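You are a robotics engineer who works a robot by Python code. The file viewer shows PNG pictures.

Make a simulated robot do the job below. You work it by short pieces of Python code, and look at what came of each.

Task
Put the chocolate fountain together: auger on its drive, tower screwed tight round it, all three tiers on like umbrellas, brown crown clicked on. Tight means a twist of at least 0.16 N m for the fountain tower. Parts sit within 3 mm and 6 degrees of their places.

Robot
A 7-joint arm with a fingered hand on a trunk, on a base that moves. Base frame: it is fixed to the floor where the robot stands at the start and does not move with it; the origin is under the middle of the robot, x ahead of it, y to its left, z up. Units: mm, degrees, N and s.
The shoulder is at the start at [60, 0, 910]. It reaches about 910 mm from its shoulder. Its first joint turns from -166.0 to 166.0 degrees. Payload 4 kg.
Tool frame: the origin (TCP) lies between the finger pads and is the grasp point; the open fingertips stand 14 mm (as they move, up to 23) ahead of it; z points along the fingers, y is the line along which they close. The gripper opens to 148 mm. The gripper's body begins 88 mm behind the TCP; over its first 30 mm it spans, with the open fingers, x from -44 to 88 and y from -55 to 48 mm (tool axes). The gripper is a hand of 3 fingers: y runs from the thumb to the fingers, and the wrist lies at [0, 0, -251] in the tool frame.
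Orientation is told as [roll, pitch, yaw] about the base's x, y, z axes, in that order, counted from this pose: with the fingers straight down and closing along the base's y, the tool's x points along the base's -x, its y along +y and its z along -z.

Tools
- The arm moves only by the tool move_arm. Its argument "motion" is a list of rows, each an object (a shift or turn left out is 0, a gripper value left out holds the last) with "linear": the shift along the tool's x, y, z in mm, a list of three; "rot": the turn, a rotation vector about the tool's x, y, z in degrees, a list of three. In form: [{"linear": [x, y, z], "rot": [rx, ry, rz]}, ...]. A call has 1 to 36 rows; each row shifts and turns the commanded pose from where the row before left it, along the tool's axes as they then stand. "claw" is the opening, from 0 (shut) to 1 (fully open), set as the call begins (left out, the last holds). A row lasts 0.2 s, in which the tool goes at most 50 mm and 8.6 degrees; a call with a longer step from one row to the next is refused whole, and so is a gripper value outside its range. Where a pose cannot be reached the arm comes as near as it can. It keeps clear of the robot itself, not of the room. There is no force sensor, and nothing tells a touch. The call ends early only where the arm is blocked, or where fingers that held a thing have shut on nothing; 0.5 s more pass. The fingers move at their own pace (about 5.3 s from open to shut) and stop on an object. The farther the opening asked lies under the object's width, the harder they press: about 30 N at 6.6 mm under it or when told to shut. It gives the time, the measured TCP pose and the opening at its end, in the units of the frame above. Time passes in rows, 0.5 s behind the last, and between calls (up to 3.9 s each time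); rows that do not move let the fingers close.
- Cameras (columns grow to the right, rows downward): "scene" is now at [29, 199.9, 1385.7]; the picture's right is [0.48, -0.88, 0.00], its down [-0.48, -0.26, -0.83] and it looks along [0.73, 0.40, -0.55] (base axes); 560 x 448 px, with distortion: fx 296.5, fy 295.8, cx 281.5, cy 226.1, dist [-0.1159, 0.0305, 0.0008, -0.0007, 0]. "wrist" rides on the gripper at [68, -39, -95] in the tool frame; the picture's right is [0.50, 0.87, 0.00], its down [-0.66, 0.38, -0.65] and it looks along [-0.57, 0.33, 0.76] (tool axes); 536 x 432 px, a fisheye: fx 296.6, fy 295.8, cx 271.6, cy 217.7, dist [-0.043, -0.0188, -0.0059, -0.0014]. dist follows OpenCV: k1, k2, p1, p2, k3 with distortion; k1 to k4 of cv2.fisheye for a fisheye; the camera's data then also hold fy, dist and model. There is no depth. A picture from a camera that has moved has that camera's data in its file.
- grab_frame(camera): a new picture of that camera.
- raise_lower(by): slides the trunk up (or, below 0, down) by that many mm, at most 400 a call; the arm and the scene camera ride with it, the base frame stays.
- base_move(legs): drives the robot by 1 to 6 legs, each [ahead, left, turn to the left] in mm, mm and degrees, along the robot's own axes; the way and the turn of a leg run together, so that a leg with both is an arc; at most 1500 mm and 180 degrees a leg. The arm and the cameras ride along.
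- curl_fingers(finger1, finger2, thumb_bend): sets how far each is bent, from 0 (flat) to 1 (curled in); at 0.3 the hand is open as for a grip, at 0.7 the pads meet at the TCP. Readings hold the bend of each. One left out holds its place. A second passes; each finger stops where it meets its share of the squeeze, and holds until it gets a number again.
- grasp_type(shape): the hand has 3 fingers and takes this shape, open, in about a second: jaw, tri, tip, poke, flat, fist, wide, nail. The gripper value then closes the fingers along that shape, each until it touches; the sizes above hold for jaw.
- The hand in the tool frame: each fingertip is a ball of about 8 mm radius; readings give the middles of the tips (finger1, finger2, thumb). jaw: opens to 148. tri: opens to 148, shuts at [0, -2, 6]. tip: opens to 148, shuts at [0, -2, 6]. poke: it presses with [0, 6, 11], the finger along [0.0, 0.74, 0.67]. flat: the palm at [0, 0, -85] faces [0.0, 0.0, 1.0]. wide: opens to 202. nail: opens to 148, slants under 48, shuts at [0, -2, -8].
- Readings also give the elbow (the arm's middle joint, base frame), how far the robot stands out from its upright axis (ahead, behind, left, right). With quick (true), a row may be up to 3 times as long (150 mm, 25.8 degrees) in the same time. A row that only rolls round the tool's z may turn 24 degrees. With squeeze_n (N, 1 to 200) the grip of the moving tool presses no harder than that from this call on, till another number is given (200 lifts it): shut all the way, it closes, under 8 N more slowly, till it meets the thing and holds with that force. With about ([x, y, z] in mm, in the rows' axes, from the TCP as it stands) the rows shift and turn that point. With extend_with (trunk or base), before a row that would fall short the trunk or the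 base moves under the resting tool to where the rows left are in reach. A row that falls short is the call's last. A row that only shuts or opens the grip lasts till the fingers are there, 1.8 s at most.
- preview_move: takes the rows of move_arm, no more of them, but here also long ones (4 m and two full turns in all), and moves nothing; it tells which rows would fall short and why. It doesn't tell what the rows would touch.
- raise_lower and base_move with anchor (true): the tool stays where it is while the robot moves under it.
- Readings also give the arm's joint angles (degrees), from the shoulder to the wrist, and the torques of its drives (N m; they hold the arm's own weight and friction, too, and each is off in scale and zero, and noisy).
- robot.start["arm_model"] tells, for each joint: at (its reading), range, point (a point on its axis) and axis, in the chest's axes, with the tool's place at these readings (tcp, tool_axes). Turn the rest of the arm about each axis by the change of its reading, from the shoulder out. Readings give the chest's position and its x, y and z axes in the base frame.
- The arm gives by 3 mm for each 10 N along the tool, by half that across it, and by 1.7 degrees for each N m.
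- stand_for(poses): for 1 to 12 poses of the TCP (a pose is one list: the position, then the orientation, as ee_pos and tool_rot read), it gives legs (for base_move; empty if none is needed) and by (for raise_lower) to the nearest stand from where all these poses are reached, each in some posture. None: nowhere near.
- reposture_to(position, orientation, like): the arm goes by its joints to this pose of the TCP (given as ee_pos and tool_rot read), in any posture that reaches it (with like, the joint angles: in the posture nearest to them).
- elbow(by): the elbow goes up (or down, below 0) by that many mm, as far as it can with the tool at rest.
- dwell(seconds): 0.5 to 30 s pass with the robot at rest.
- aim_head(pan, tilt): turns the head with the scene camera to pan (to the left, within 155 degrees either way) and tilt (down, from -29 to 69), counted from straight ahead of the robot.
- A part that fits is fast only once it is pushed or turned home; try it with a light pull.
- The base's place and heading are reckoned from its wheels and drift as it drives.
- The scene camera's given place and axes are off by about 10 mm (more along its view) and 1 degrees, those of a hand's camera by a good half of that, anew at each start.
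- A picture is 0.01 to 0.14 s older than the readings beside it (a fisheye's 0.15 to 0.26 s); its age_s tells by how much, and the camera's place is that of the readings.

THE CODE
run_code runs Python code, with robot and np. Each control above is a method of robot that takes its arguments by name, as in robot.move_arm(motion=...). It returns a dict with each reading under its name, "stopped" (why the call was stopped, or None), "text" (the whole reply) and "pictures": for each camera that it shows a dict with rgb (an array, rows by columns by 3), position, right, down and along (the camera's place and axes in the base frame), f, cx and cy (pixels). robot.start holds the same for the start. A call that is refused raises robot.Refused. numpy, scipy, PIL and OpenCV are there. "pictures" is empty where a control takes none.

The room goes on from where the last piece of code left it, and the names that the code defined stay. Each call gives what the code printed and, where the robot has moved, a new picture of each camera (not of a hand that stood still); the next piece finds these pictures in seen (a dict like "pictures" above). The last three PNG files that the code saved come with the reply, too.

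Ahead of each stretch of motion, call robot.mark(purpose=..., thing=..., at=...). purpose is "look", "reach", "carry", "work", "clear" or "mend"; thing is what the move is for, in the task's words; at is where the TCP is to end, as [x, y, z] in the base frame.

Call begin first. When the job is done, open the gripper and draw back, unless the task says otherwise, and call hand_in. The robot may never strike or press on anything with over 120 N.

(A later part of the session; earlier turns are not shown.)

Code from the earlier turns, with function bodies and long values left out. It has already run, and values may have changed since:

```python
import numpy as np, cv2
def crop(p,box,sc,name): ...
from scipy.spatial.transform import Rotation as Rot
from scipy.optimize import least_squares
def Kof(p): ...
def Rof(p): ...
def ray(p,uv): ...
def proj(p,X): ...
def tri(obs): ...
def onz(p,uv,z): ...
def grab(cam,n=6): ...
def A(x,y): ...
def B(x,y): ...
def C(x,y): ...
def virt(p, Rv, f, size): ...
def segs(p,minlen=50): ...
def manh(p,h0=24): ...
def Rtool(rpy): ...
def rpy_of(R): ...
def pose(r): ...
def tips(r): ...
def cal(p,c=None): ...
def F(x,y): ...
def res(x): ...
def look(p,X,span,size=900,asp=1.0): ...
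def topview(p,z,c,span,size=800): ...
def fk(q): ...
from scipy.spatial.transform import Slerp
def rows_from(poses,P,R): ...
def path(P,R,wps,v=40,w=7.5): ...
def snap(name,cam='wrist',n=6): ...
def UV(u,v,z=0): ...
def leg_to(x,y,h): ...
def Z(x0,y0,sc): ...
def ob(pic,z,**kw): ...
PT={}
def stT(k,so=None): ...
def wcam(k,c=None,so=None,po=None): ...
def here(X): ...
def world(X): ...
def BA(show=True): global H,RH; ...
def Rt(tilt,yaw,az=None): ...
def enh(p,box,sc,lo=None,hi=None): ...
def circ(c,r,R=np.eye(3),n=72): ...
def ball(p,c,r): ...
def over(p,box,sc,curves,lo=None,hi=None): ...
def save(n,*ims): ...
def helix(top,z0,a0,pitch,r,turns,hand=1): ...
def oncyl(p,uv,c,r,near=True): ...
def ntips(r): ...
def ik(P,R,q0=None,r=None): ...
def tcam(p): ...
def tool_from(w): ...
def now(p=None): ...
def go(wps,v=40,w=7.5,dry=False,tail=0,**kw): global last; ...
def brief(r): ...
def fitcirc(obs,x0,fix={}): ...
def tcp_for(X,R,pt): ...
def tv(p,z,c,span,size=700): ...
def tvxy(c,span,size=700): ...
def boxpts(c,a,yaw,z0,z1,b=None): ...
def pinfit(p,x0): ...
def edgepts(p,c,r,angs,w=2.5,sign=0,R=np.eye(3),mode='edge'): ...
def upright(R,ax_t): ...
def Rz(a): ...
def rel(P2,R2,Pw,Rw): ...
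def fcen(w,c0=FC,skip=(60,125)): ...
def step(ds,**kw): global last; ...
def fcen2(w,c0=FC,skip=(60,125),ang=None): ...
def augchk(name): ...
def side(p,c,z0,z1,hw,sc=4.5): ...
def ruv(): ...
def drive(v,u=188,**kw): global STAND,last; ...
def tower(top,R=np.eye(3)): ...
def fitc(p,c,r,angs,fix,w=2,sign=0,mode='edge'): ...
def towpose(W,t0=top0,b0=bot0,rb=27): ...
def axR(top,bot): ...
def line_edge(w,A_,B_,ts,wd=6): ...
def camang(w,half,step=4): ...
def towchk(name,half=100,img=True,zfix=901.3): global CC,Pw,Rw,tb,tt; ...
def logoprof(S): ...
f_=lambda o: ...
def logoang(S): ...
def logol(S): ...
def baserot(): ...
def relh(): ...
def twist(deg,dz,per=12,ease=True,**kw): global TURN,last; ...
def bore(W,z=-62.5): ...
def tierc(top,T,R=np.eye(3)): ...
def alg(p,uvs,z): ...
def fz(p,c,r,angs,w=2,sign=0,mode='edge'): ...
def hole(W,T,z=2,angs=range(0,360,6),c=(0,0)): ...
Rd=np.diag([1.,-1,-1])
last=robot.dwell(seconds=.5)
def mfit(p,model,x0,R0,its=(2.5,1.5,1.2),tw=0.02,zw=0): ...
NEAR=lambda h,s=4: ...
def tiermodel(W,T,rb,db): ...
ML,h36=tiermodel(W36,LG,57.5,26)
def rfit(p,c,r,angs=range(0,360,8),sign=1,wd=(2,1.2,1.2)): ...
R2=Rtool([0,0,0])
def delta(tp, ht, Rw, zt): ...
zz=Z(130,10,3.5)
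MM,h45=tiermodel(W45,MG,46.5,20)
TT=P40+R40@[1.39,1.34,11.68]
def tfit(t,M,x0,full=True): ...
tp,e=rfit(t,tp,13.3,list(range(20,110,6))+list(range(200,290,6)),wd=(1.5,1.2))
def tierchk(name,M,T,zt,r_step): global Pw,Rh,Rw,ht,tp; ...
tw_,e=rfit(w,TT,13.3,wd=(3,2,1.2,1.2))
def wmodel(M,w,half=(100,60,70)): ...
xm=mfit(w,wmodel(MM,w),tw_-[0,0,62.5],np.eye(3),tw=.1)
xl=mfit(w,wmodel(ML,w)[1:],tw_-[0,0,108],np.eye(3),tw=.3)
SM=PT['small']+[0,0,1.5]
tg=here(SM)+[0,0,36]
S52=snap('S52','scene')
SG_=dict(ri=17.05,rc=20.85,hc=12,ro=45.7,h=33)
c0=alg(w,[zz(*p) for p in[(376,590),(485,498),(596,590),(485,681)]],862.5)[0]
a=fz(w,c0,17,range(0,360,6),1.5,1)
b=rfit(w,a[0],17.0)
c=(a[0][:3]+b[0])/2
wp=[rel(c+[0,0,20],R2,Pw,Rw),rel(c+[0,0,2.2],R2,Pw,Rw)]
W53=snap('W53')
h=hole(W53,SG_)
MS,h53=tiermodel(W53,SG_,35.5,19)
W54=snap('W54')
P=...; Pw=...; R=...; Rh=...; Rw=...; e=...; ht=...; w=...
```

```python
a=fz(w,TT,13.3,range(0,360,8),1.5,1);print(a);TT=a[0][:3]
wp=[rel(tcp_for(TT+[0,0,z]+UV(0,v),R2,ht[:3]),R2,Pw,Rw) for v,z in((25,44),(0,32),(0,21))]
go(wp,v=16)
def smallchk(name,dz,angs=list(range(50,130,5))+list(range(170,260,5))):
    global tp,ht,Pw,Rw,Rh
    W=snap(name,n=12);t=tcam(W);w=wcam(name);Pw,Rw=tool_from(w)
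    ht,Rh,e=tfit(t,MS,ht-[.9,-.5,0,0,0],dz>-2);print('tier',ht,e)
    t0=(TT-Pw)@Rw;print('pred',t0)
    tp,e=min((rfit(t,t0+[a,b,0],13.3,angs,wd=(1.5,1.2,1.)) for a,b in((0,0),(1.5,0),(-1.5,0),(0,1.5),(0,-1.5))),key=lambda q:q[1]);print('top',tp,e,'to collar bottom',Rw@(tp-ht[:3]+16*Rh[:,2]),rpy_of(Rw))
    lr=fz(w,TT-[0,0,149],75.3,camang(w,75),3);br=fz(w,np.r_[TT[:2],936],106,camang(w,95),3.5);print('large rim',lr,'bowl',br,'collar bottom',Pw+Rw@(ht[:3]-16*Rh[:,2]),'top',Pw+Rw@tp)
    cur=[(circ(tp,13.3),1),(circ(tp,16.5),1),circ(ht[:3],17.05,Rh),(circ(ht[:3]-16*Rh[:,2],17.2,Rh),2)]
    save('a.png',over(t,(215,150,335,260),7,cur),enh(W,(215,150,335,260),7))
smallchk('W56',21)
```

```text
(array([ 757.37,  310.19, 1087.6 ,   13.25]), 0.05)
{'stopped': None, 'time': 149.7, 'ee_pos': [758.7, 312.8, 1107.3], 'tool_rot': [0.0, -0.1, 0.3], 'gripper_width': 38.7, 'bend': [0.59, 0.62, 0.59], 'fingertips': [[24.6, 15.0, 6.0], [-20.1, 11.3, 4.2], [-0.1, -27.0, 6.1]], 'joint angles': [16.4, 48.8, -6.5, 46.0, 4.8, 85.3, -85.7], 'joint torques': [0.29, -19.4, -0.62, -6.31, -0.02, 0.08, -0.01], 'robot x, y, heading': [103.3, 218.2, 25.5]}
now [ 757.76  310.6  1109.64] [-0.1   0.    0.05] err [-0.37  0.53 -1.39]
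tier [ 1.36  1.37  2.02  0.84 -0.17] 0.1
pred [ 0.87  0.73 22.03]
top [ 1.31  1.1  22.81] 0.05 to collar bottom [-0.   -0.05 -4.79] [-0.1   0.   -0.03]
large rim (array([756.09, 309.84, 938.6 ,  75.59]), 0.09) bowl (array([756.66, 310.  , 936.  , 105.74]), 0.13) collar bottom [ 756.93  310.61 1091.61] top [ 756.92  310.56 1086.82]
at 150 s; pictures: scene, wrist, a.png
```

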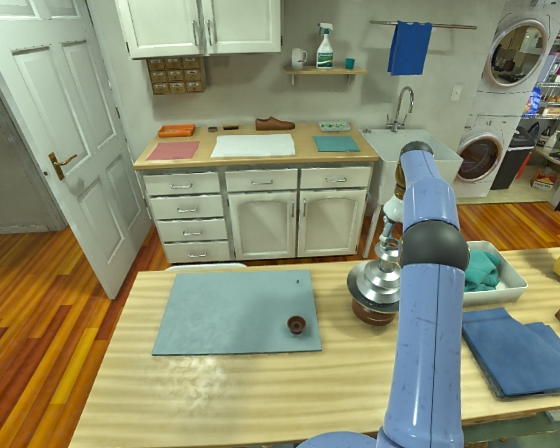

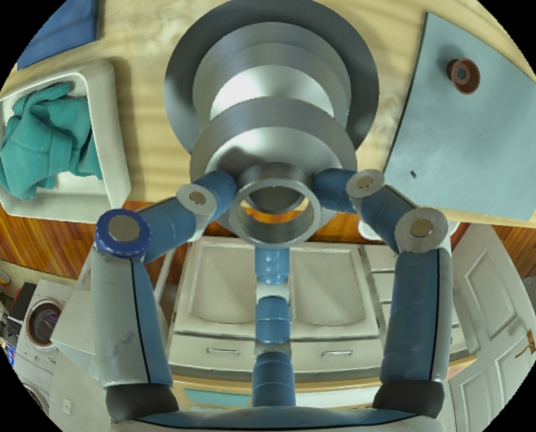

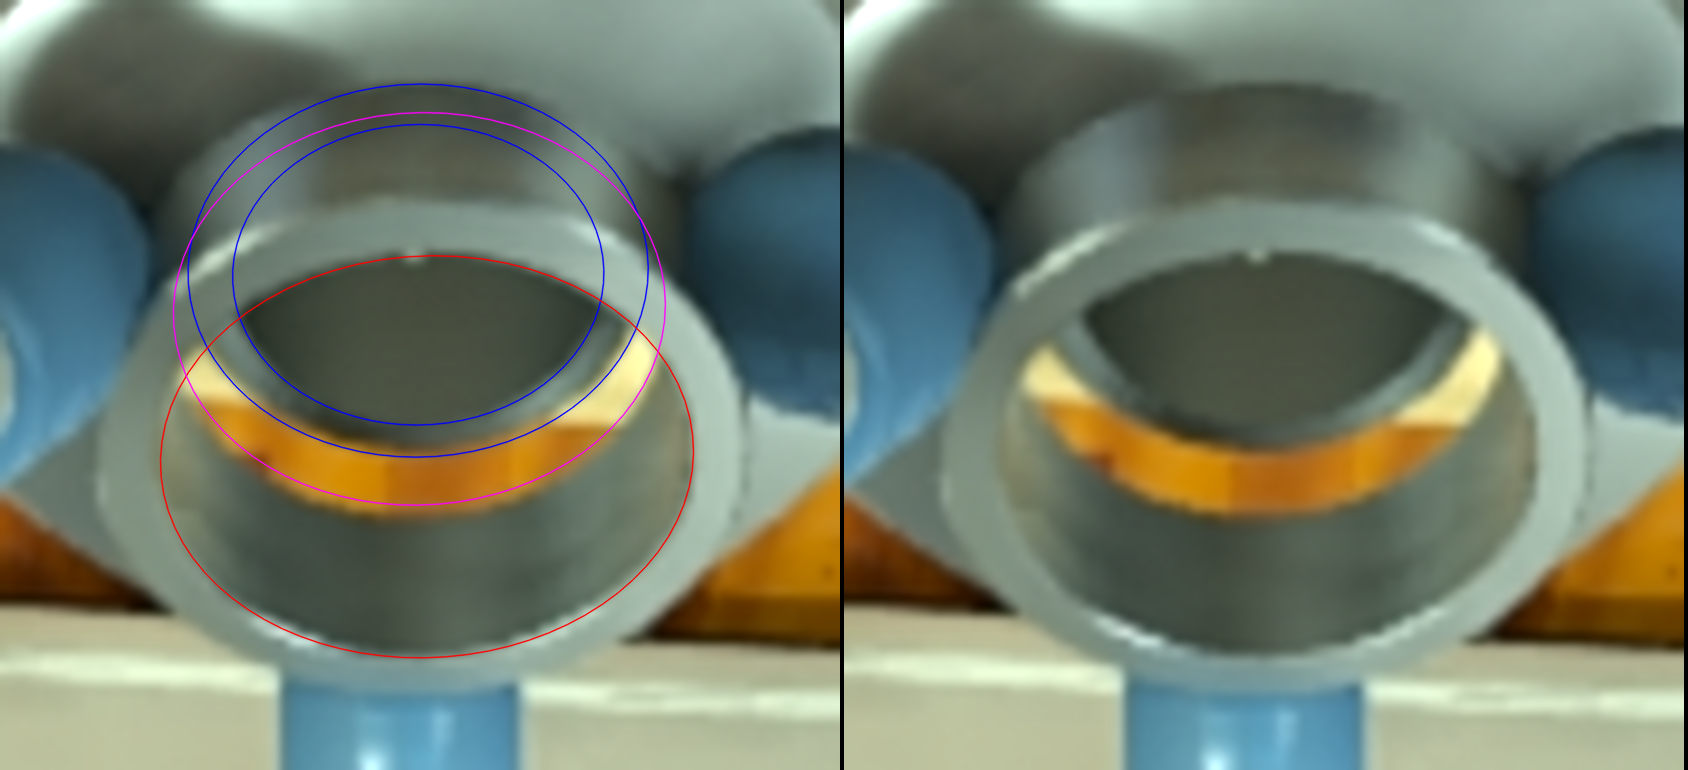

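```python
step([[0,0,-2],[0,0,-2],[0,0,-1.5],[0,0,-1.5],[0,0,-2],[0,0,-2]])
smallchk('W57',10)
```

```text
{'stopped': None, 'time': 151.3, 'ee_pos': [757.3, 313.3, 1098.5], 'tool_rot': [0.0, 0.0, 0.3], 'gripper_width': 37.8, 'bend': [0.59, 0.62, 0.6], 'fingertips': [[25.1, 15.2, 5.3], [-20.0, 10.5, 5.8], [0.0, -26.4, 6.0]], 'joint angles': [16.4, 48.7, -6.4, 47.8, 4.8, 83.6, -85.8], 'joint torques': [0.34, -20.07, -1.08, -6.27, -0.17, -0.56, -0.01], 'robot x, y, heading': [103.2, 218.2, 25.5]}
tier [1.42 1.01 0.43 0.58 0.77] 0.1
pred [ 0.78  1.3  13.51]
top [ 1.43  1.61 12.78] 0.02 to collar bottom [0.2  0.76 3.65] [-0.11  0.01 -0.08]
large rim (array([756.36, 310.15, 938.6 ,  75.71]), 0.1) bowl (array([757.14, 310.32, 936.  , 106.09]), 0.14) collar bottom [ 756.52  309.73 1084.69] top [ 756.72  310.49 1088.33]
at 151 s; pictures: scene, wrist, a.png
```

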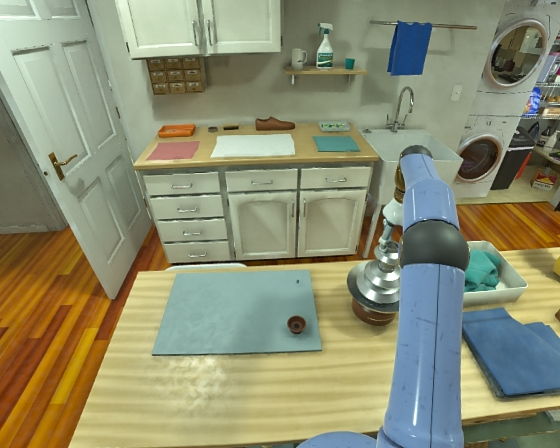

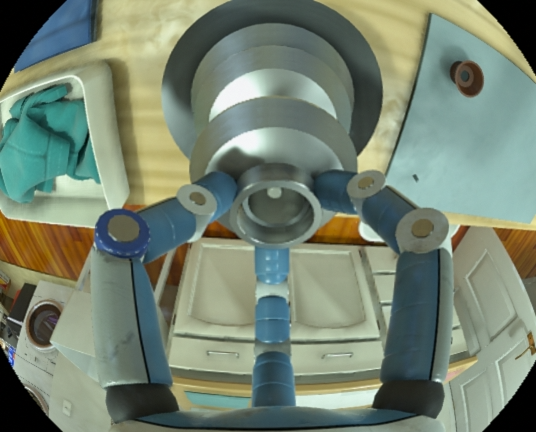

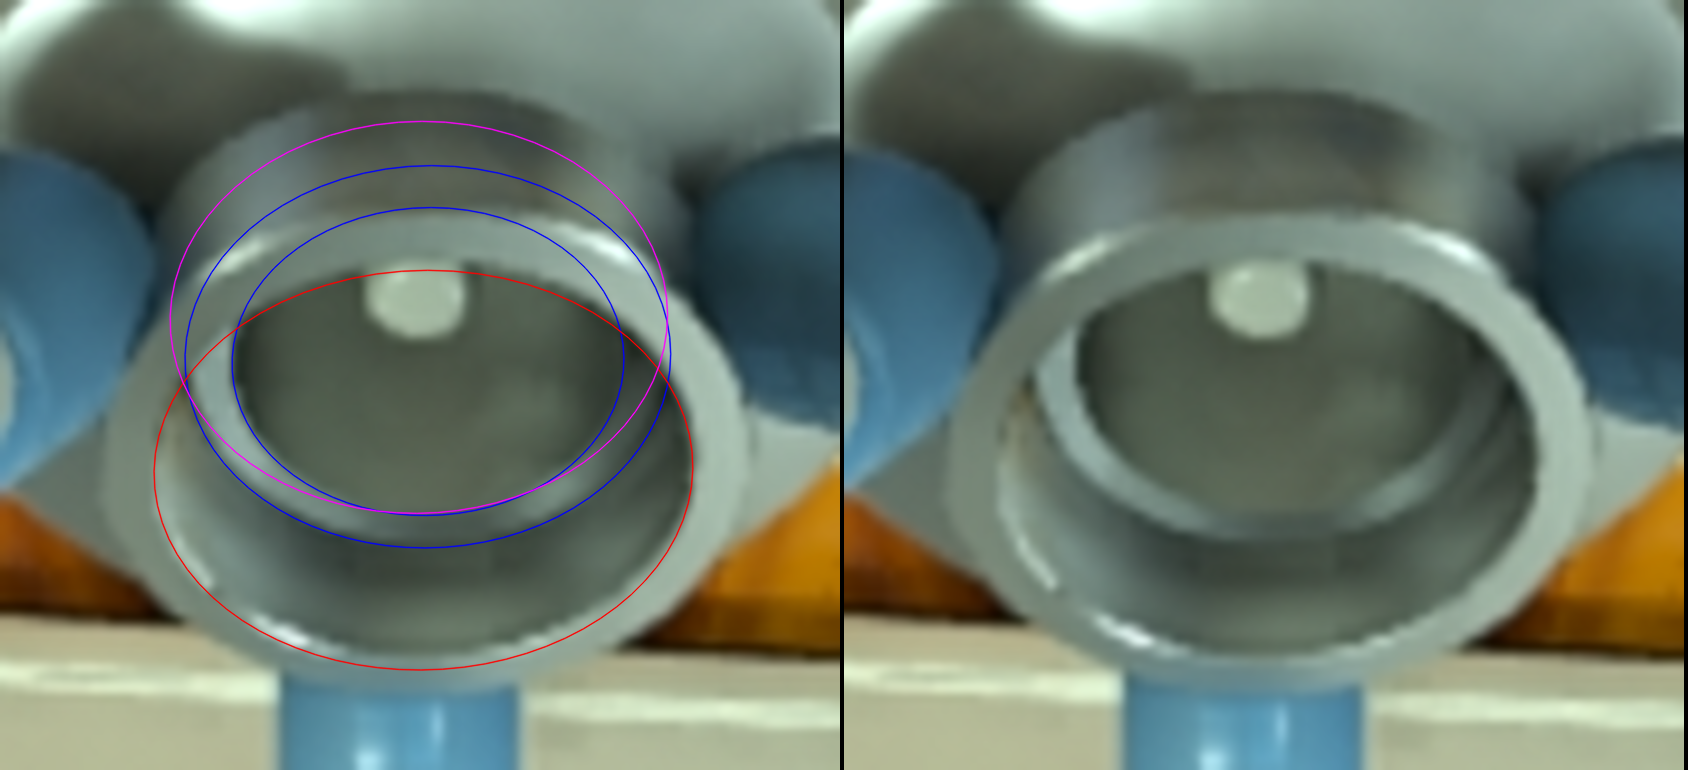

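```python
step([[-.6,.2,-2],[0,0,-3],[0,0,-4],[0,0,-4]])
if last['joint torques'][1]<-18:
    step([[0,0,-4],[0,0,-5],[0,0,-4],[0,0,-2],[0,0,-1.5]])
smallchk('W58',-18,range(0,360,8))
```

```text
{'stopped': None, 'time': 152.4, 'ee_pos': [758.0, 313.1, 1085.9], 'tool_rot': [0.0, -0.1, 0.3], 'gripper_width': 37.8, 'bend': [0.59, 0.62, 0.6], 'fingertips': [[25.1, 15.2, 5.3], [-20.0, 10.5, 5.8], [-0.5, -26.8, 6.6]], 'joint angles': [16.2, 48.6, -6.3, 50.3, 4.7, 81.2, -85.8], 'joint torques': [-0.14, -20.05, -0.47, -6.01, 0.04, -0.16, 0.0], 'robot x, y, heading': [103.3, 218.2, 25.5]}
{'stopped': None, 'time': 153.9, 'ee_pos': [756.9, 313.6, 1068.6], 'tool_rot': [0.0, -0.1, 0.3], 'gripper_width': 37.8, 'bend': [0.59, 0.62, 0.6], 'fingertips': [[25.1, 15.2, 5.3], [-20.0, 10.5, 5.8], [-0.5, -26.8, 6.6]], 'joint angles': [16.1, 48.6, -6.2, 53.1, 4.7, 78.3, -85.9], 'joint torques': [-0.17, -18.38, -0.73, -6.0, -0.06, 0.01, 0.03], 'robot x, y, heading': [103.3, 218.2, 25.5]}
tier [ 1.57  0.69  1.06 -0.21 -0.29] 0.1
pred [  0.14   0.56 -17.1 ]
top [  0.86   0.8  -17.02] 0.01 to collar bottom [ 0.6   0.1  34.08] [-0.1  -0.06 -0.02]
large rim (array([756.2 , 310.24, 938.6 ,  75.56]), 0.05) bowl (array([756.68, 310.2 , 936.  , 105.6 ]), 0.14) collar bottom [ 756.05  310.33 1053.44] top [ 756.65  310.43 1087.52]
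at 154 s; pictures: scene, wrist, a.png
```

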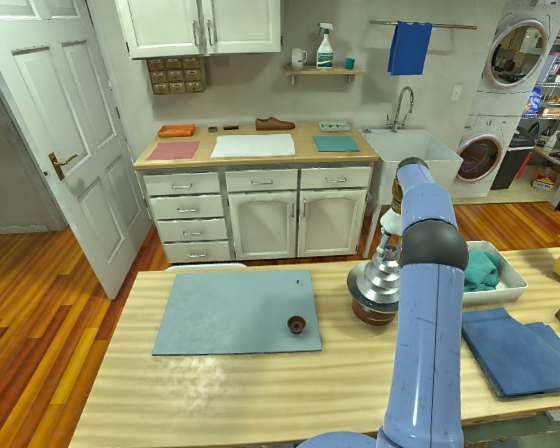

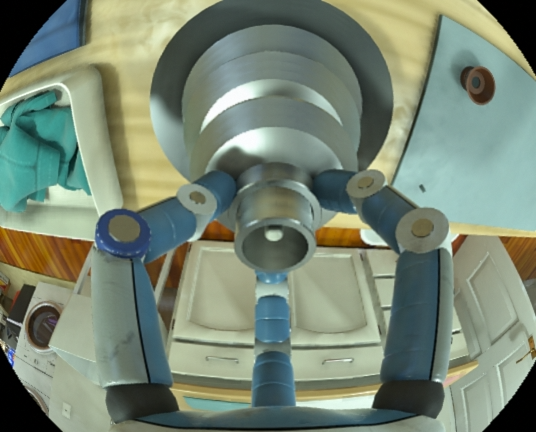

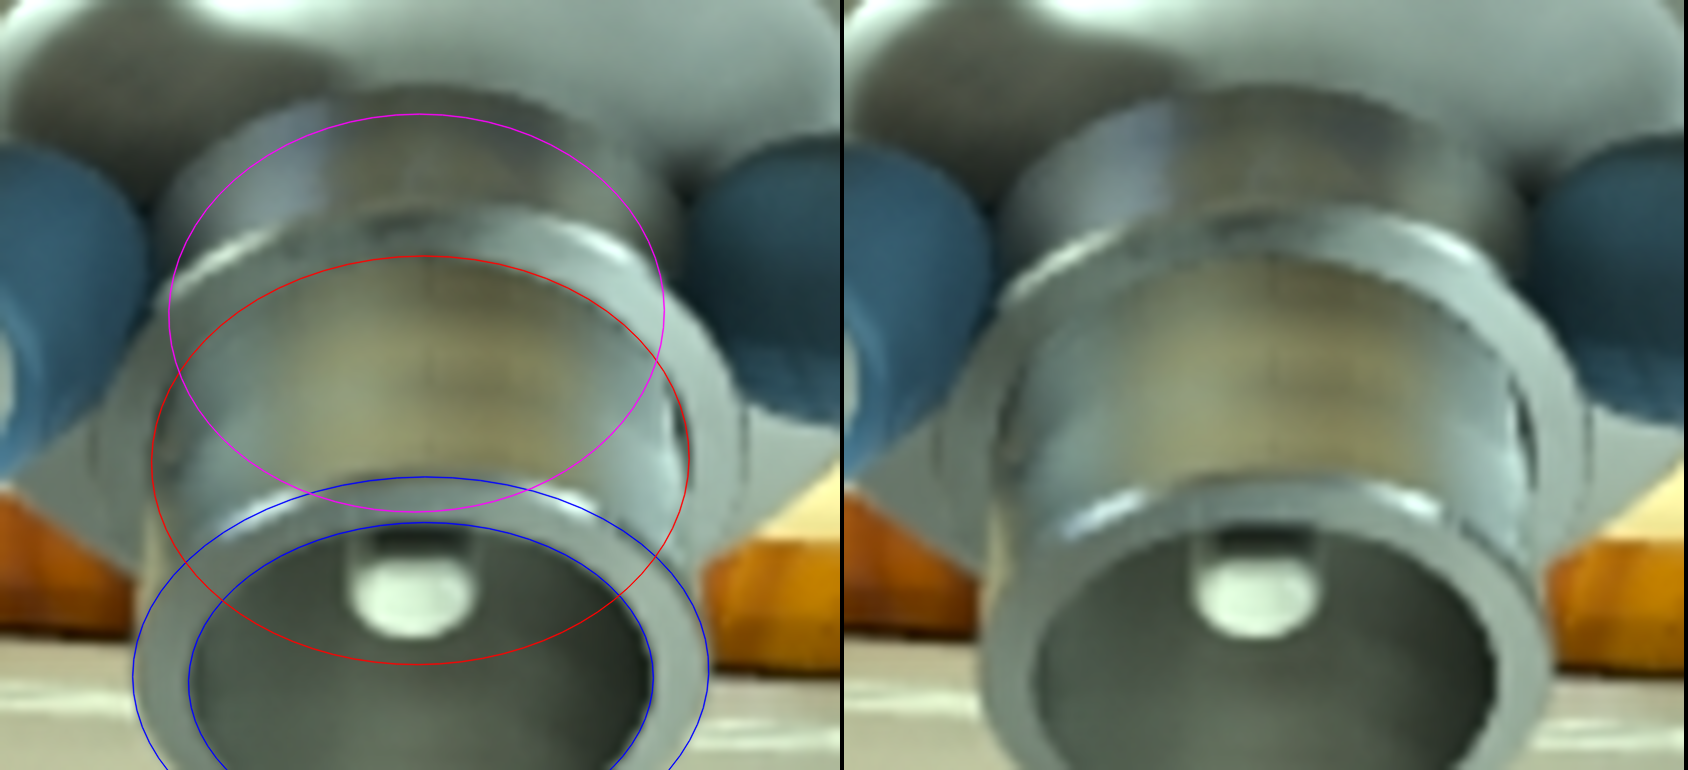

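```python
w=wcam('W58');c=fz(w,onz(w,(477,82),843.5),7.5,range(0,360,15),2.5);print(c,PT['crown'])
CR=PT['crown']+[1,1,1]
P,R=now()
robot.mark(purpose='clear',thing='small tier',at=list(P+[0,0,55]))
step([[0,0,.3],[-.7,0,.5],[-.5,0,4],[0,0,14],[0,0,22],[0,0,14]],claw=.5)
W59=snap('W59')
P,R=now();tg=here(CR)+[0,0,50]
robot.mark(purpose='reach',thing='brown crown',at=list(tg))
go([(P+UV(-15,90,-5),R2),(tg+UV(5,-25,50),R2),(tg,R2)],v=36)
W60=snap('W60',n=10);S60=snap('S60','scene');w=wcam('W60')
save('a.png',over(w,(190,90,350,230),6,[circ(CR,7.5)]),enh(S60,(335,230,425,335),8))
save('b.png',*[side(wcam(k),PT['crown'],790,910,45,7) for k in('W10','W16','S4')])
for k in('W10','W16','S4'):
    d=wcam(k)['position']-PT['crown'];print(k,np.hypot(*d[:2]),d[2])
```

```text
(array([584.6 , 524.2 , 843.5 ,   8.79]), 0.23) [585.13 522.78 842.94]
{'stopped': None, 'time': 156.6, 'ee_pos': [757.5, 312.7, 1121.3], 'tool_rot': [0.0, -0.1, 0.3], 'gripper_width': 73.8, 'bend': [0.5, 0.5, 0.5], 'fingertips': [[38.9, 21.8, 5.1], [-40.0, 22.0, 6.7], [-0.4, -44.9, 6.4]], 'joint angles': [16.6, 48.4, -6.0, 44.1, 4.4, 87.5, -85.5], 'joint torques': [-0.01, -18.9, -0.74, -6.34, -0.01, 0.06, 0.07], 'robot x, y, heading': [103.3, 218.2, 25.5]}
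{'stopped': None, 'time': 159.4, 'ee_pos': [583.4, 526.2, 891.9], 'tool_rot': [0.3, -0.1, 0.0], 'gripper_width': 73.8, 'bend': [0.5, 0.5, 0.5], 'fingertips': [[38.9, 21.8, 5.1], [-40.0, 22.0, 6.7], [-0.4, -44.9, 6.4]], 'joint angles': [-10.4, 45.8, -3.4, 93.0, 4.0, 41.1, -59.5], 'joint torques': [0.34, -17.74, -0.36, -4.3, 0.07, -0.06, -0.06], 'robot x, y, heading': [103.3, 218.2, 25.5]}
now [583.11 525.53 895.47] [ 0.3  -0.05 -0.05] err [-2.25  0.88  1.53]
W10 335.20206676460174 355.53020988278763
W16 347.2304443104697 306.29156023869564
S4 534.4341425314792 540.9611907795206
at 159 s; pictures: scene, wrist, a.png, b.png
```

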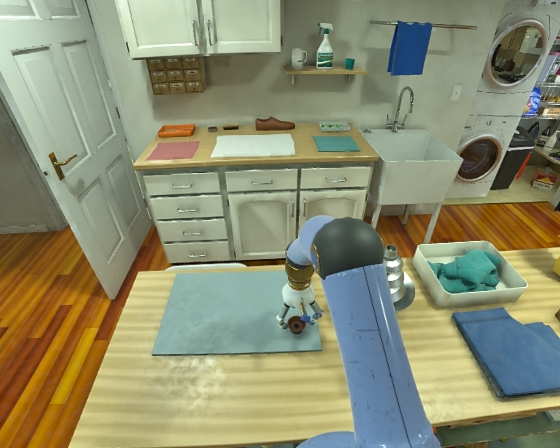

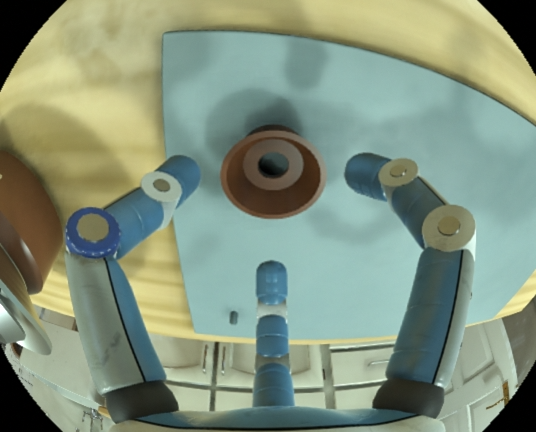

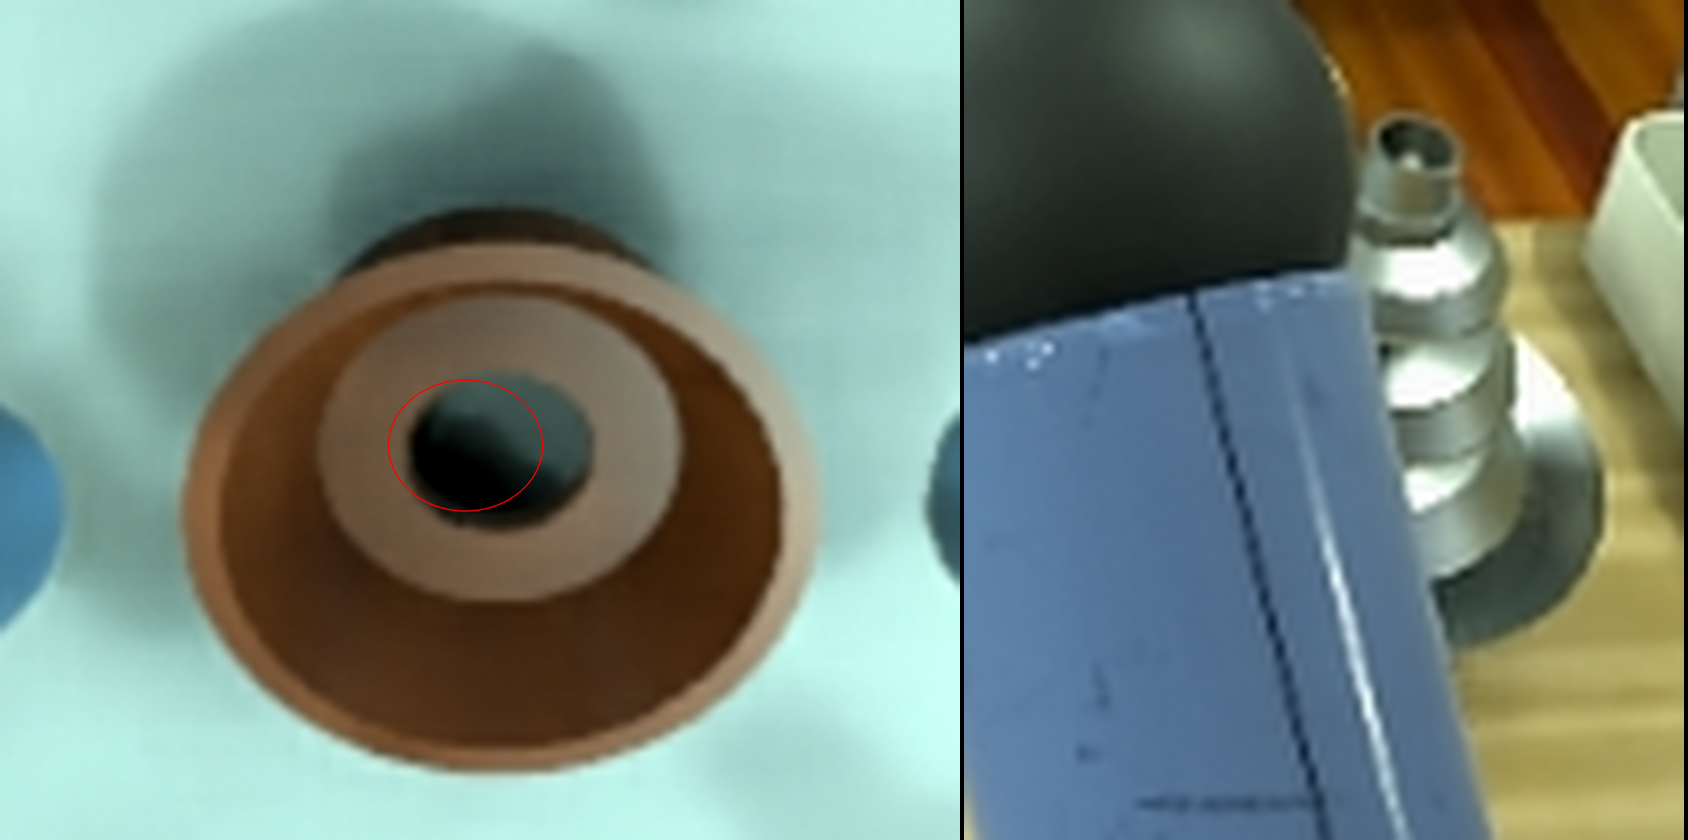

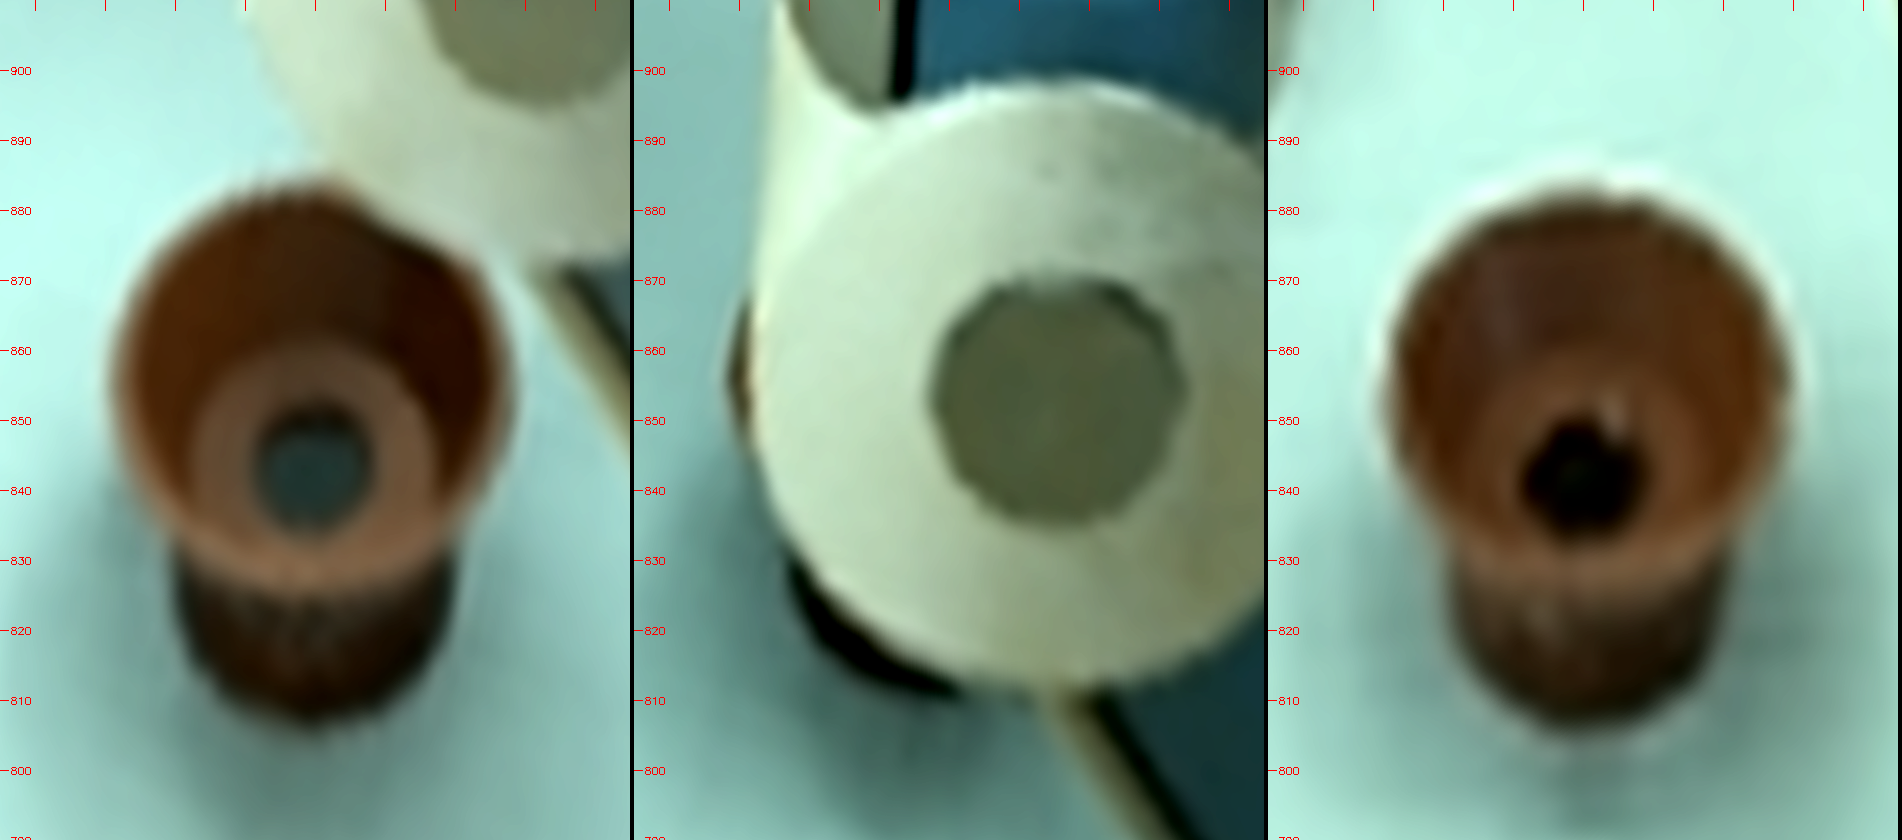

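```python
zc=Z(190,90,6)
rings={'hole':([(408,450),(500,369),(594,448),(500,531)],range(0,360,10)),'floor':([(317,445),(500,294),(683,445),(500,601)],range(0,360,8)),'rimin':([(220,515),(500,281),(783,515),(500,746)],range(0,360,8)),'rimout':([(180,515),(500,241),(820,512),(500,774)],range(0,360,8)),'bot':([(352,262),(420,220),(500,207),(580,220),(650,262)],camang(w,48,4))}
ED={}
for n,(ps,an) in rings.items():
    z={'bot':829,'rimin':858,'rimout':857}.get(n,844);c=alg(w,[zc(*p) for p in ps],z)[0];f_=fz(w,c,c[3],an,1.2);ED[n]=edgepts(w,f_[0][:3],f_[0][3],an,1);print(n,f_)
for k in('W18','W5','W3','W55','W39'):
    w_=wcam(k);o={'W55':onz(w_,(403,55),856.5),'W39':onz(w_,(397,53),856.5)}.get(k,np.r_[PT['crown'][:2],856.5]);print(k,round(w_['position'][2]-856.5),fz(w_,o,29,range(0,360,8),2.5,1))
mfr=onz(w,(163.3,33.5),827.3);mbr=onz(w,(195.3,333.3),827.3);print(mfr,mbr,np.linalg.norm(mfr-mbr),np.linalg.norm(PT['matfr']-PT['matbr']),w['position'])
save('a.png',enh(W60,(150,20,190,60),15),enh(W60,(180,310,220,350),15))
```

```text
hole (array([585.13, 527.2 , 844.  ,   9.14]), 0.05)
floor (array([585.33, 527.2 , 844.  ,  17.7 ]), 0.06)
rimin (array([585.4 , 527.14, 858.  ,  25.87]), 0.05)
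rimout (array([585.85, 527.5 , 857.  ,  29.51]), 0.04)
bot (array([584.09, 528.99, 829.  ,  19.33]), 0.17)
W18 350 (array([585.15, 522.67, 856.5 ,  28.97]), 0.15)
W5 392 (array([584.92, 523.1 , 856.5 ,  25.56]), 0.1)
W3 393 (array([585.09, 523.15, 856.5 ,  25.64]), 0.14)
W55 383 (array([585.15, 524.9 , 856.5 ,  29.38]), 0.67)
W39 380 (array([585.55, 525.17, 856.5 ,  28.84]), 0.2)
[544.82 433.45 827.3 ] [854.71 568.85 827.3 ] 338.17172049975585 328.44092279833666 [508.64 479.54 992.98]
at 159 s; pictures: a.png
```

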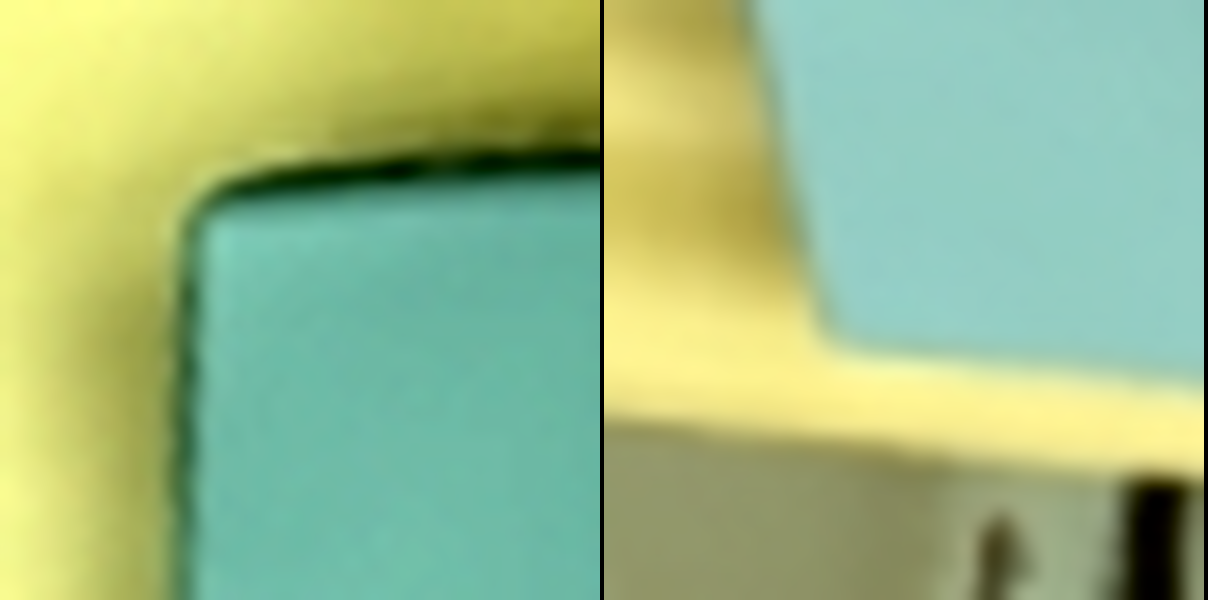

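```python
c=np.array([584.2,526.5,847.0]);Pw,Rw=tool_from(w)
wp=[rel(c+[0,0,33],R2,Pw,Rw),rel(c,R2,Pw,Rw)]
robot.mark(purpose='reach',thing='brown crown',at=list(wp[-1][0]))
go(wp,v=10,claw=.47)
W61=snap('W61',n=8);t=tcam(W61)
MC=[(0,28.9,range(0,360,6)),(0,25.5,range(0,360,6)),(13.8,17.45,range(110,310,6)),(13.8,9.0,range(0,360,10))]
def cfit(t,x0):
    u=np.array([.866,-.5,0,0,0]);v=np.array([.5,.866,0,0,0]);x0=np.r_[x0[:3],0,0]
    return min((mfit(t,MC,x0+a*u+b*v,Rd,its=(1.6,1.2,1.0),tw=.03) for a in(-4,-2,0,2,4) for b in(0,-2,2)),key=lambda q:q[2])
ht,Rh,e=cfit(t,[0,0,-13]);print(ht,e)
def crownc(): return [circ(ht[:3]-Rh[:,2]*m[0],m[1],Rh) for m in MC]+[(circ(ht[:3]-Rh[:,2]*29.8,20.3,Rh),1)]
save('a.png',over(t,(170,120,380,290),5,crownc()))
```

```text
{'stopped': None, 'time': 161.0, 'ee_pos': [584.3, 529.9, 844.8], 'tool_rot': [-0.2, -0.1, 0.0], 'gripper_width': 70.2, 'bend': [0.51, 0.51, 0.51], 'fingertips': [[36.6, 20.5, 5.8], [-36.8, 21.3, 5.8], [-0.4, -42.7, 6.2]], 'joint angles': [-10.8, 51.9, -3.1, 91.5, 3.7, 36.8, -58.8], 'joint torques': [0.59, -17.21, -0.64, -4.4, 0.0, -0.02, 0.01], 'robot x, y, heading': [103.3, 218.2, 25.5]}
now [582.6  527.69 847.01] [-0.24 -0.06 -0.02] err [-0.83  0.32  0.01]
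[ -1.33  -1.89 -11.82  -0.26   0.27] 0.07
at 161 s; pictures: scene, wrist, a.png
```

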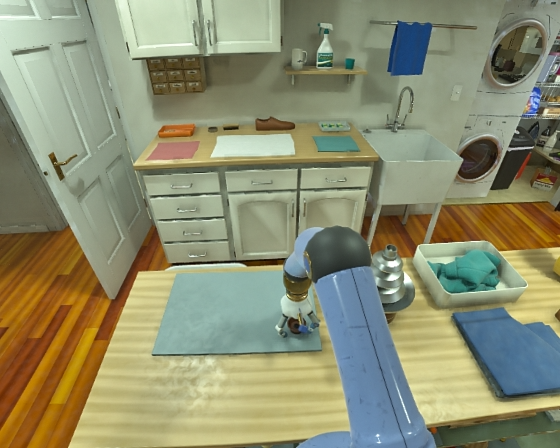

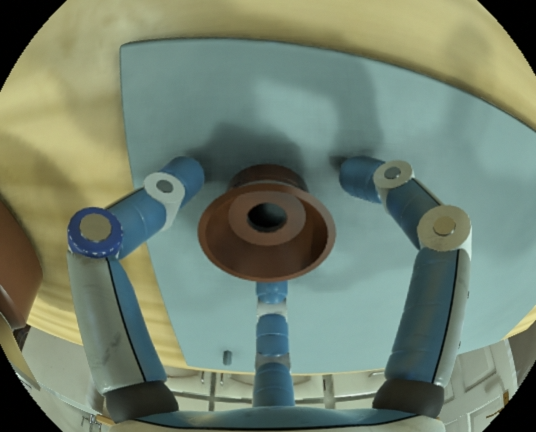

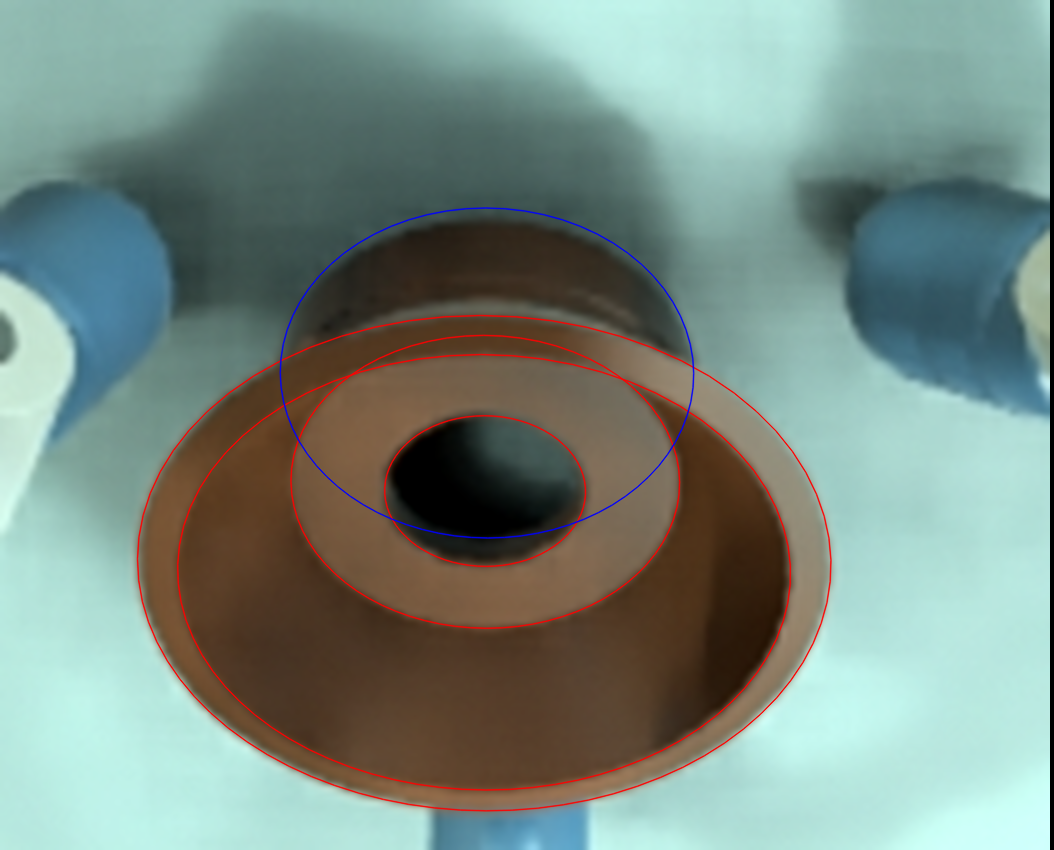

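```python
P,R=now()
step([R@[-1.3,-1.8,.6]]+[[0,0,0]]*7,claw=0,squeeze_n=15)
W62=snap('W62');ht,Rh,e=cfit(tcam(W62),[0,0,-12.5]);print(ht,e)
if 33<last['gripper_width']<42:
    P,R=now();T_=here(TT)
    robot.mark(purpose='carry',thing='brown crown',at=list(T_+[0,0,5]))
    go([(P+[0,0,20],R2),(P+UV(10,-30,150),R2),(T_+UV(0,95,40),R2)],v=30)
W63=snap('W63',n=10);S63=snap('S63','scene');t=tcam(W63);ht,Rh,e=cfit(t,ht);print(ht,e)
w=wcam('W63');a=fz(w,TT,13.3,range(0,360,8),2.5,1);print(a)
save('a.png',over(t,(170,120,380,290),4,crownc()),over(w,(60,0,300,240),4,tower(a[0][:3])[:2]+[(circ(a[0][:3]-[0,0,d+m[0]],m[1]),k) for d,M,k in((18.5,MS,1),(63,MM[2:],2),(108,ML[2:],3)) for m in M]))
```

```text
{'stopped': None, 'time': 163.0, 'ee_pos': [584.9, 527.5, 844.7], 'tool_rot': [-0.2, -0.1, 0.0], 'gripper_width': 37.1, 'bend': [0.59, 0.61, 0.61], 'fingertips': [[23.6, 14.9, 5.9], [-22.3, 13.2, 4.9], [-0.1, -24.2, 6.0]], 'joint angles': [-10.5, 51.9, -3.1, 91.4, 3.7, 36.8, -59.0], 'joint torques': [-0.48, -17.47, -0.58, -4.2, -0.03, -0.06, 0.07], 'robot x, y, heading': [103.3, 218.2, 25.5]}
[  0.58   2.3  -11.7    0.22   0.13] 0.08
{'stopped': None, 'time': 166.1, 'ee_pos': [717.1, 397.1, 1125.5], 'tool_rot': [0.0, 0.5, 0.3], 'gripper_width': 37.7, 'bend': [0.59, 0.61, 0.6], 'fingertips': [[24.4, 15.1, 5.0], [-21.1, 12.6, 5.4], [0.6, -24.4, 4.8]], 'joint angles': [7.7, 42.5, -5.4, 54.3, 3.7, 83.8, -77.0], 'joint torques': [-0.19, -18.75, -1.0, -5.92, -0.11, -0.03, 0.07], 'robot x, y, heading': [103.2, 218.2, 25.5]}
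now [ 717.88  395.48 1127.76] [-0.07  0.34  0.25] err [ 0.88 -2.03  0.16]
[  0.64   2.83 -12.62   1.14  -0.  ] 0.09
(array([ 758.05,  310.77, 1087.6 ,   13.26]), 0.05)
at 166 s; pictures: scene, wrist, a.png
```

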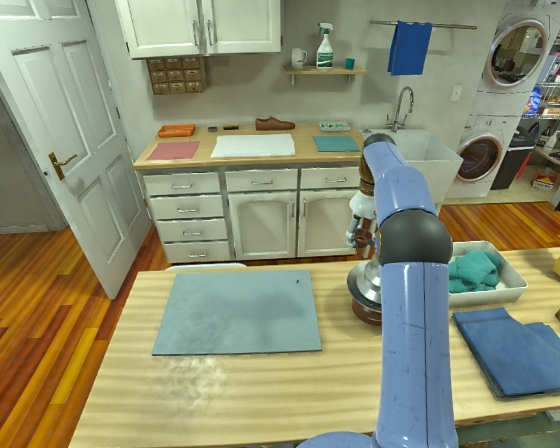

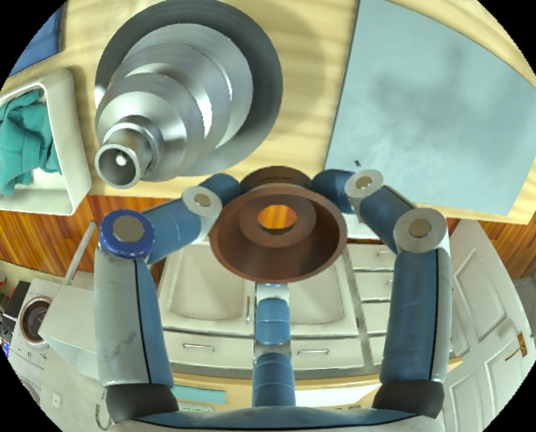

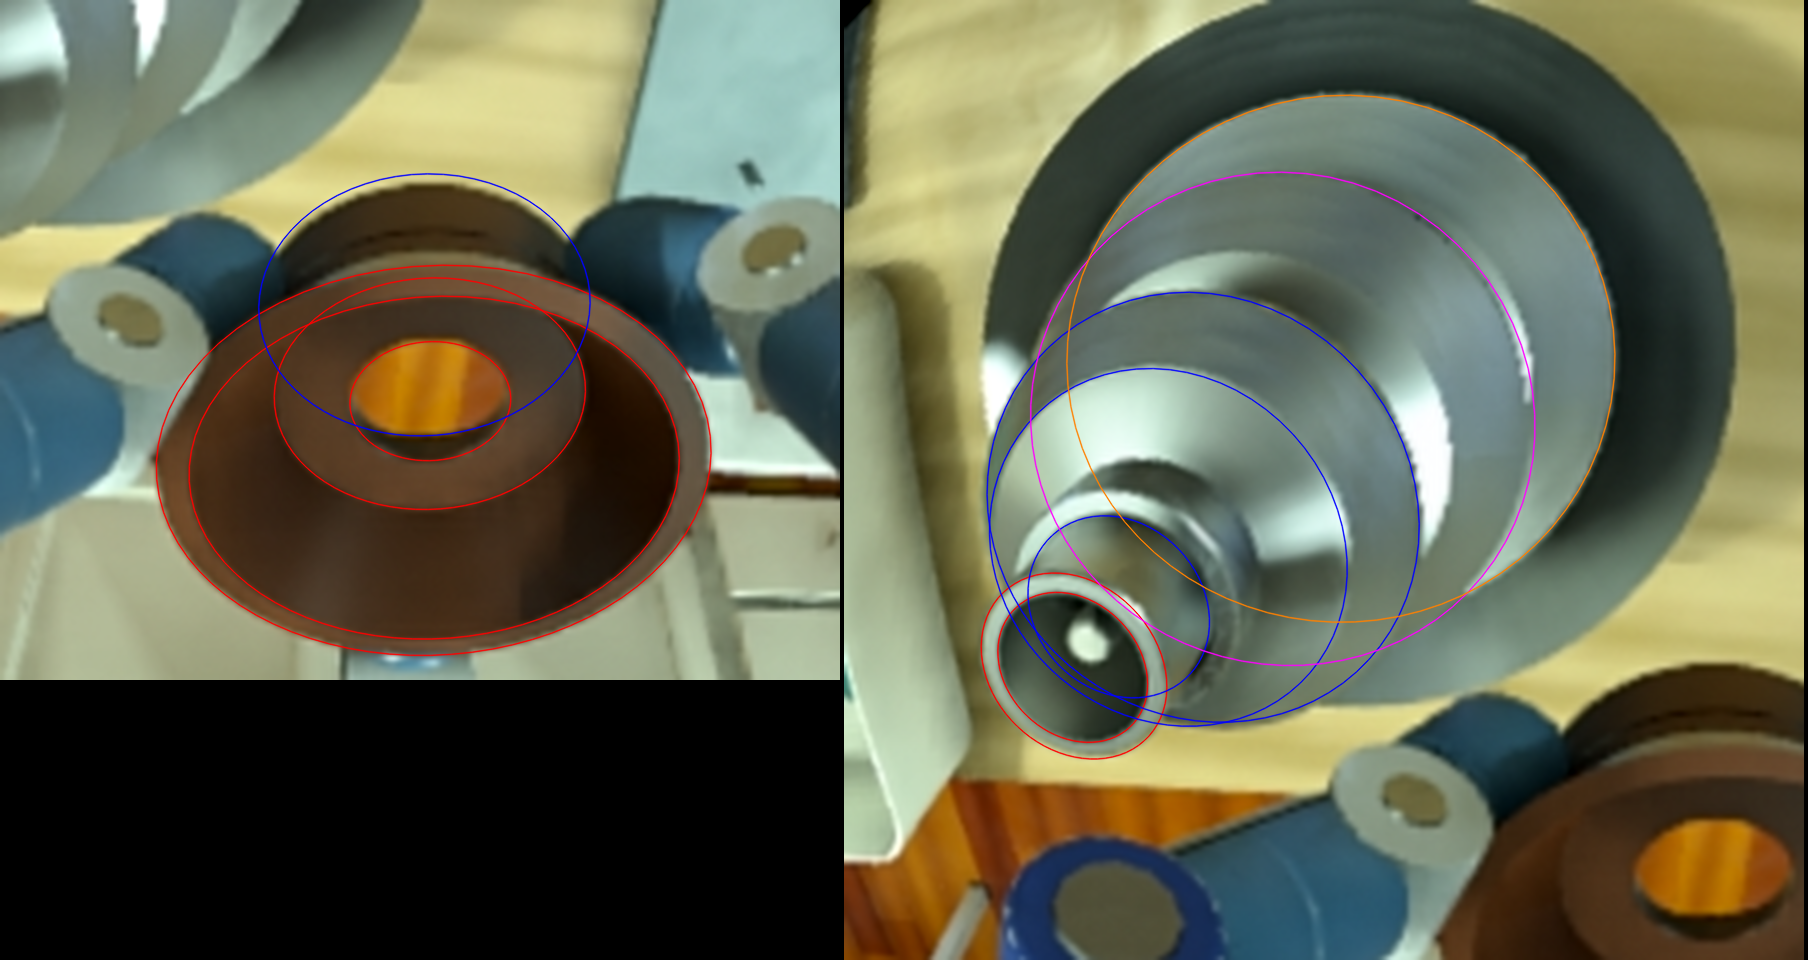

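```python
TT=a[0][:3];Pw,Rw=tool_from(w)
def ref(w,T0):
    o=[]
    for d,r,hf in((18.5+MS[1][0],MS[1][1],55),(18.5+MS[2][0],MS[2][1],65),(149.1,75.3,75),(152,106,95)):
        x=fz(w,T0-[0,0,d],r,camang(w,hf,3),2.5)[0]
        e=edgepts(w,x[:3],x[3],camang(w,hf,3),1.2);X=np.array([onz(w,u,x[2]) for u in e])[:,:2]
        c=least_squares(lambda c:np.linalg.norm(X-c,axis=1)-r,x[:2],loss='cauchy',f_scale=.25).x;o.append(np.r_[c,x[3]])
    return np.array(o)
for k,an in(('W59',range(0,360,8)),('W58',range(0,360,8))):
    w_=wcam(k);t0=rfit(w_,TT,13.3,an,wd=(3,2,1.2,1.2))[0];print(k,t0,'\n',ref(w_,t0)-np.r_[t0[:2],0])
    if k=='W59': REF0=ref(w_,t0)-np.r_[t0[:2],0]
cb=ht[:3]-28.3*Rh[:,2];R3=Slerp([0,1],Rot.from_matrix([R2,upright(R2,Rh[:,2])]))(.7).as_matrix();print(rpy_of(R3))
wp=[rel(tcp_for(TT+[0,0,z]+UV(0,v),R3,cb),R3,Pw,Rw) for v,z in((20,22),(0,15),(0,6))]
go(wp,v=16)
def crownchk(name):
    global ht,Rh,Pw,Rw,cb,tw_
    W=snap(name,n=12);t=tcam(W);w=wcam(name);Pw,Rw=tool_from(w);ht,Rh,e=cfit(t,ht);cb=ht[:3]-28.3*Rh[:,2]
    o=ref(w,TT);print('crown',ht,e,'axis',Rw@Rh[:,2]);print('refs',(o[:,:2]-REF0[:,:2]).ravel(),'dz',(o[:,2]/REF0[:,2]-1)*(w['position'][2]-TT[2]+np.array([37,53,149,152])))
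    tw_=np.r_[(o[:2,:2]-REF0[:2,:2]).mean(0),TT[2]];print('tower top - crown bottom',tw_-(Pw+Rw@cb))
    cur=crownc()[:2]+[(circ(cb,20,Rh),1)]+[((c-Pw)@Rw,2) for c in [circ(tw_,16.5)]+[circ(tw_-[0,0,18.5+m[0]],m[1]) for m in MS]]
    save('a.png',over(t,(185,70,365,290),4.5,cur),enh(W,(185,70,365,290),4.5))
crownchk('W64')
```

```text
W59 [ 758.08  310.   1087.46] 
 [[ -0.61   0.2   35.95]
 [ -0.61   0.48  45.02]
 [ -1.05  -0.45  75.72]
 [  0.17   0.03 105.77]]
W58 [ 751.21  306.05 1095.05] 
 [[ -0.25  -0.28  27.56]
 [ -3.04  -1.48  36.81]
 [  1.23  -3.15  69.59]
 [  0.27  -3.87 101.76]]
[0.8 0.  0. ]
{'stopped': None, 'time': 168.2, 'ee_pos': [758.8, 312.0, 1104.6], 'tool_rot': [0.9, -0.2, -0.1], 'gripper_width': 37.4, 'bend': [0.59, 0.61, 0.6], 'fingertips': [[23.1, 15.2, 5.1], [-21.1, 12.6, 5.4], [0.6, -24.4, 4.8]], 'joint angles': [17.3, 48.2, -5.1, 47.5, 4.7, 84.1, -85.7], 'joint torques': [-0.15, -20.09, -0.77, -6.08, -0.07, -0.01, 0.1], 'robot x, y, heading': [103.3, 218.2, 25.5]}
now [ 758.07  309.6  1106.68] [ 0.82 -0.19 -0.1 ] err [-0.14  0.21 -2.56]
crown [  0.5    2.83 -12.52   1.33   0.24] 0.09 axis [0.   0.01 1.  ]
refs [755.74 311.06 755.89 310.91 756.49 311.3  756.6  311.46] dz [-1.81 -2.77 -1.45 -0.74]
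tower top - crown bottom [-2.18  0.09 -3.34]
at 168 s; pictures: scene, wrist, a.png
```

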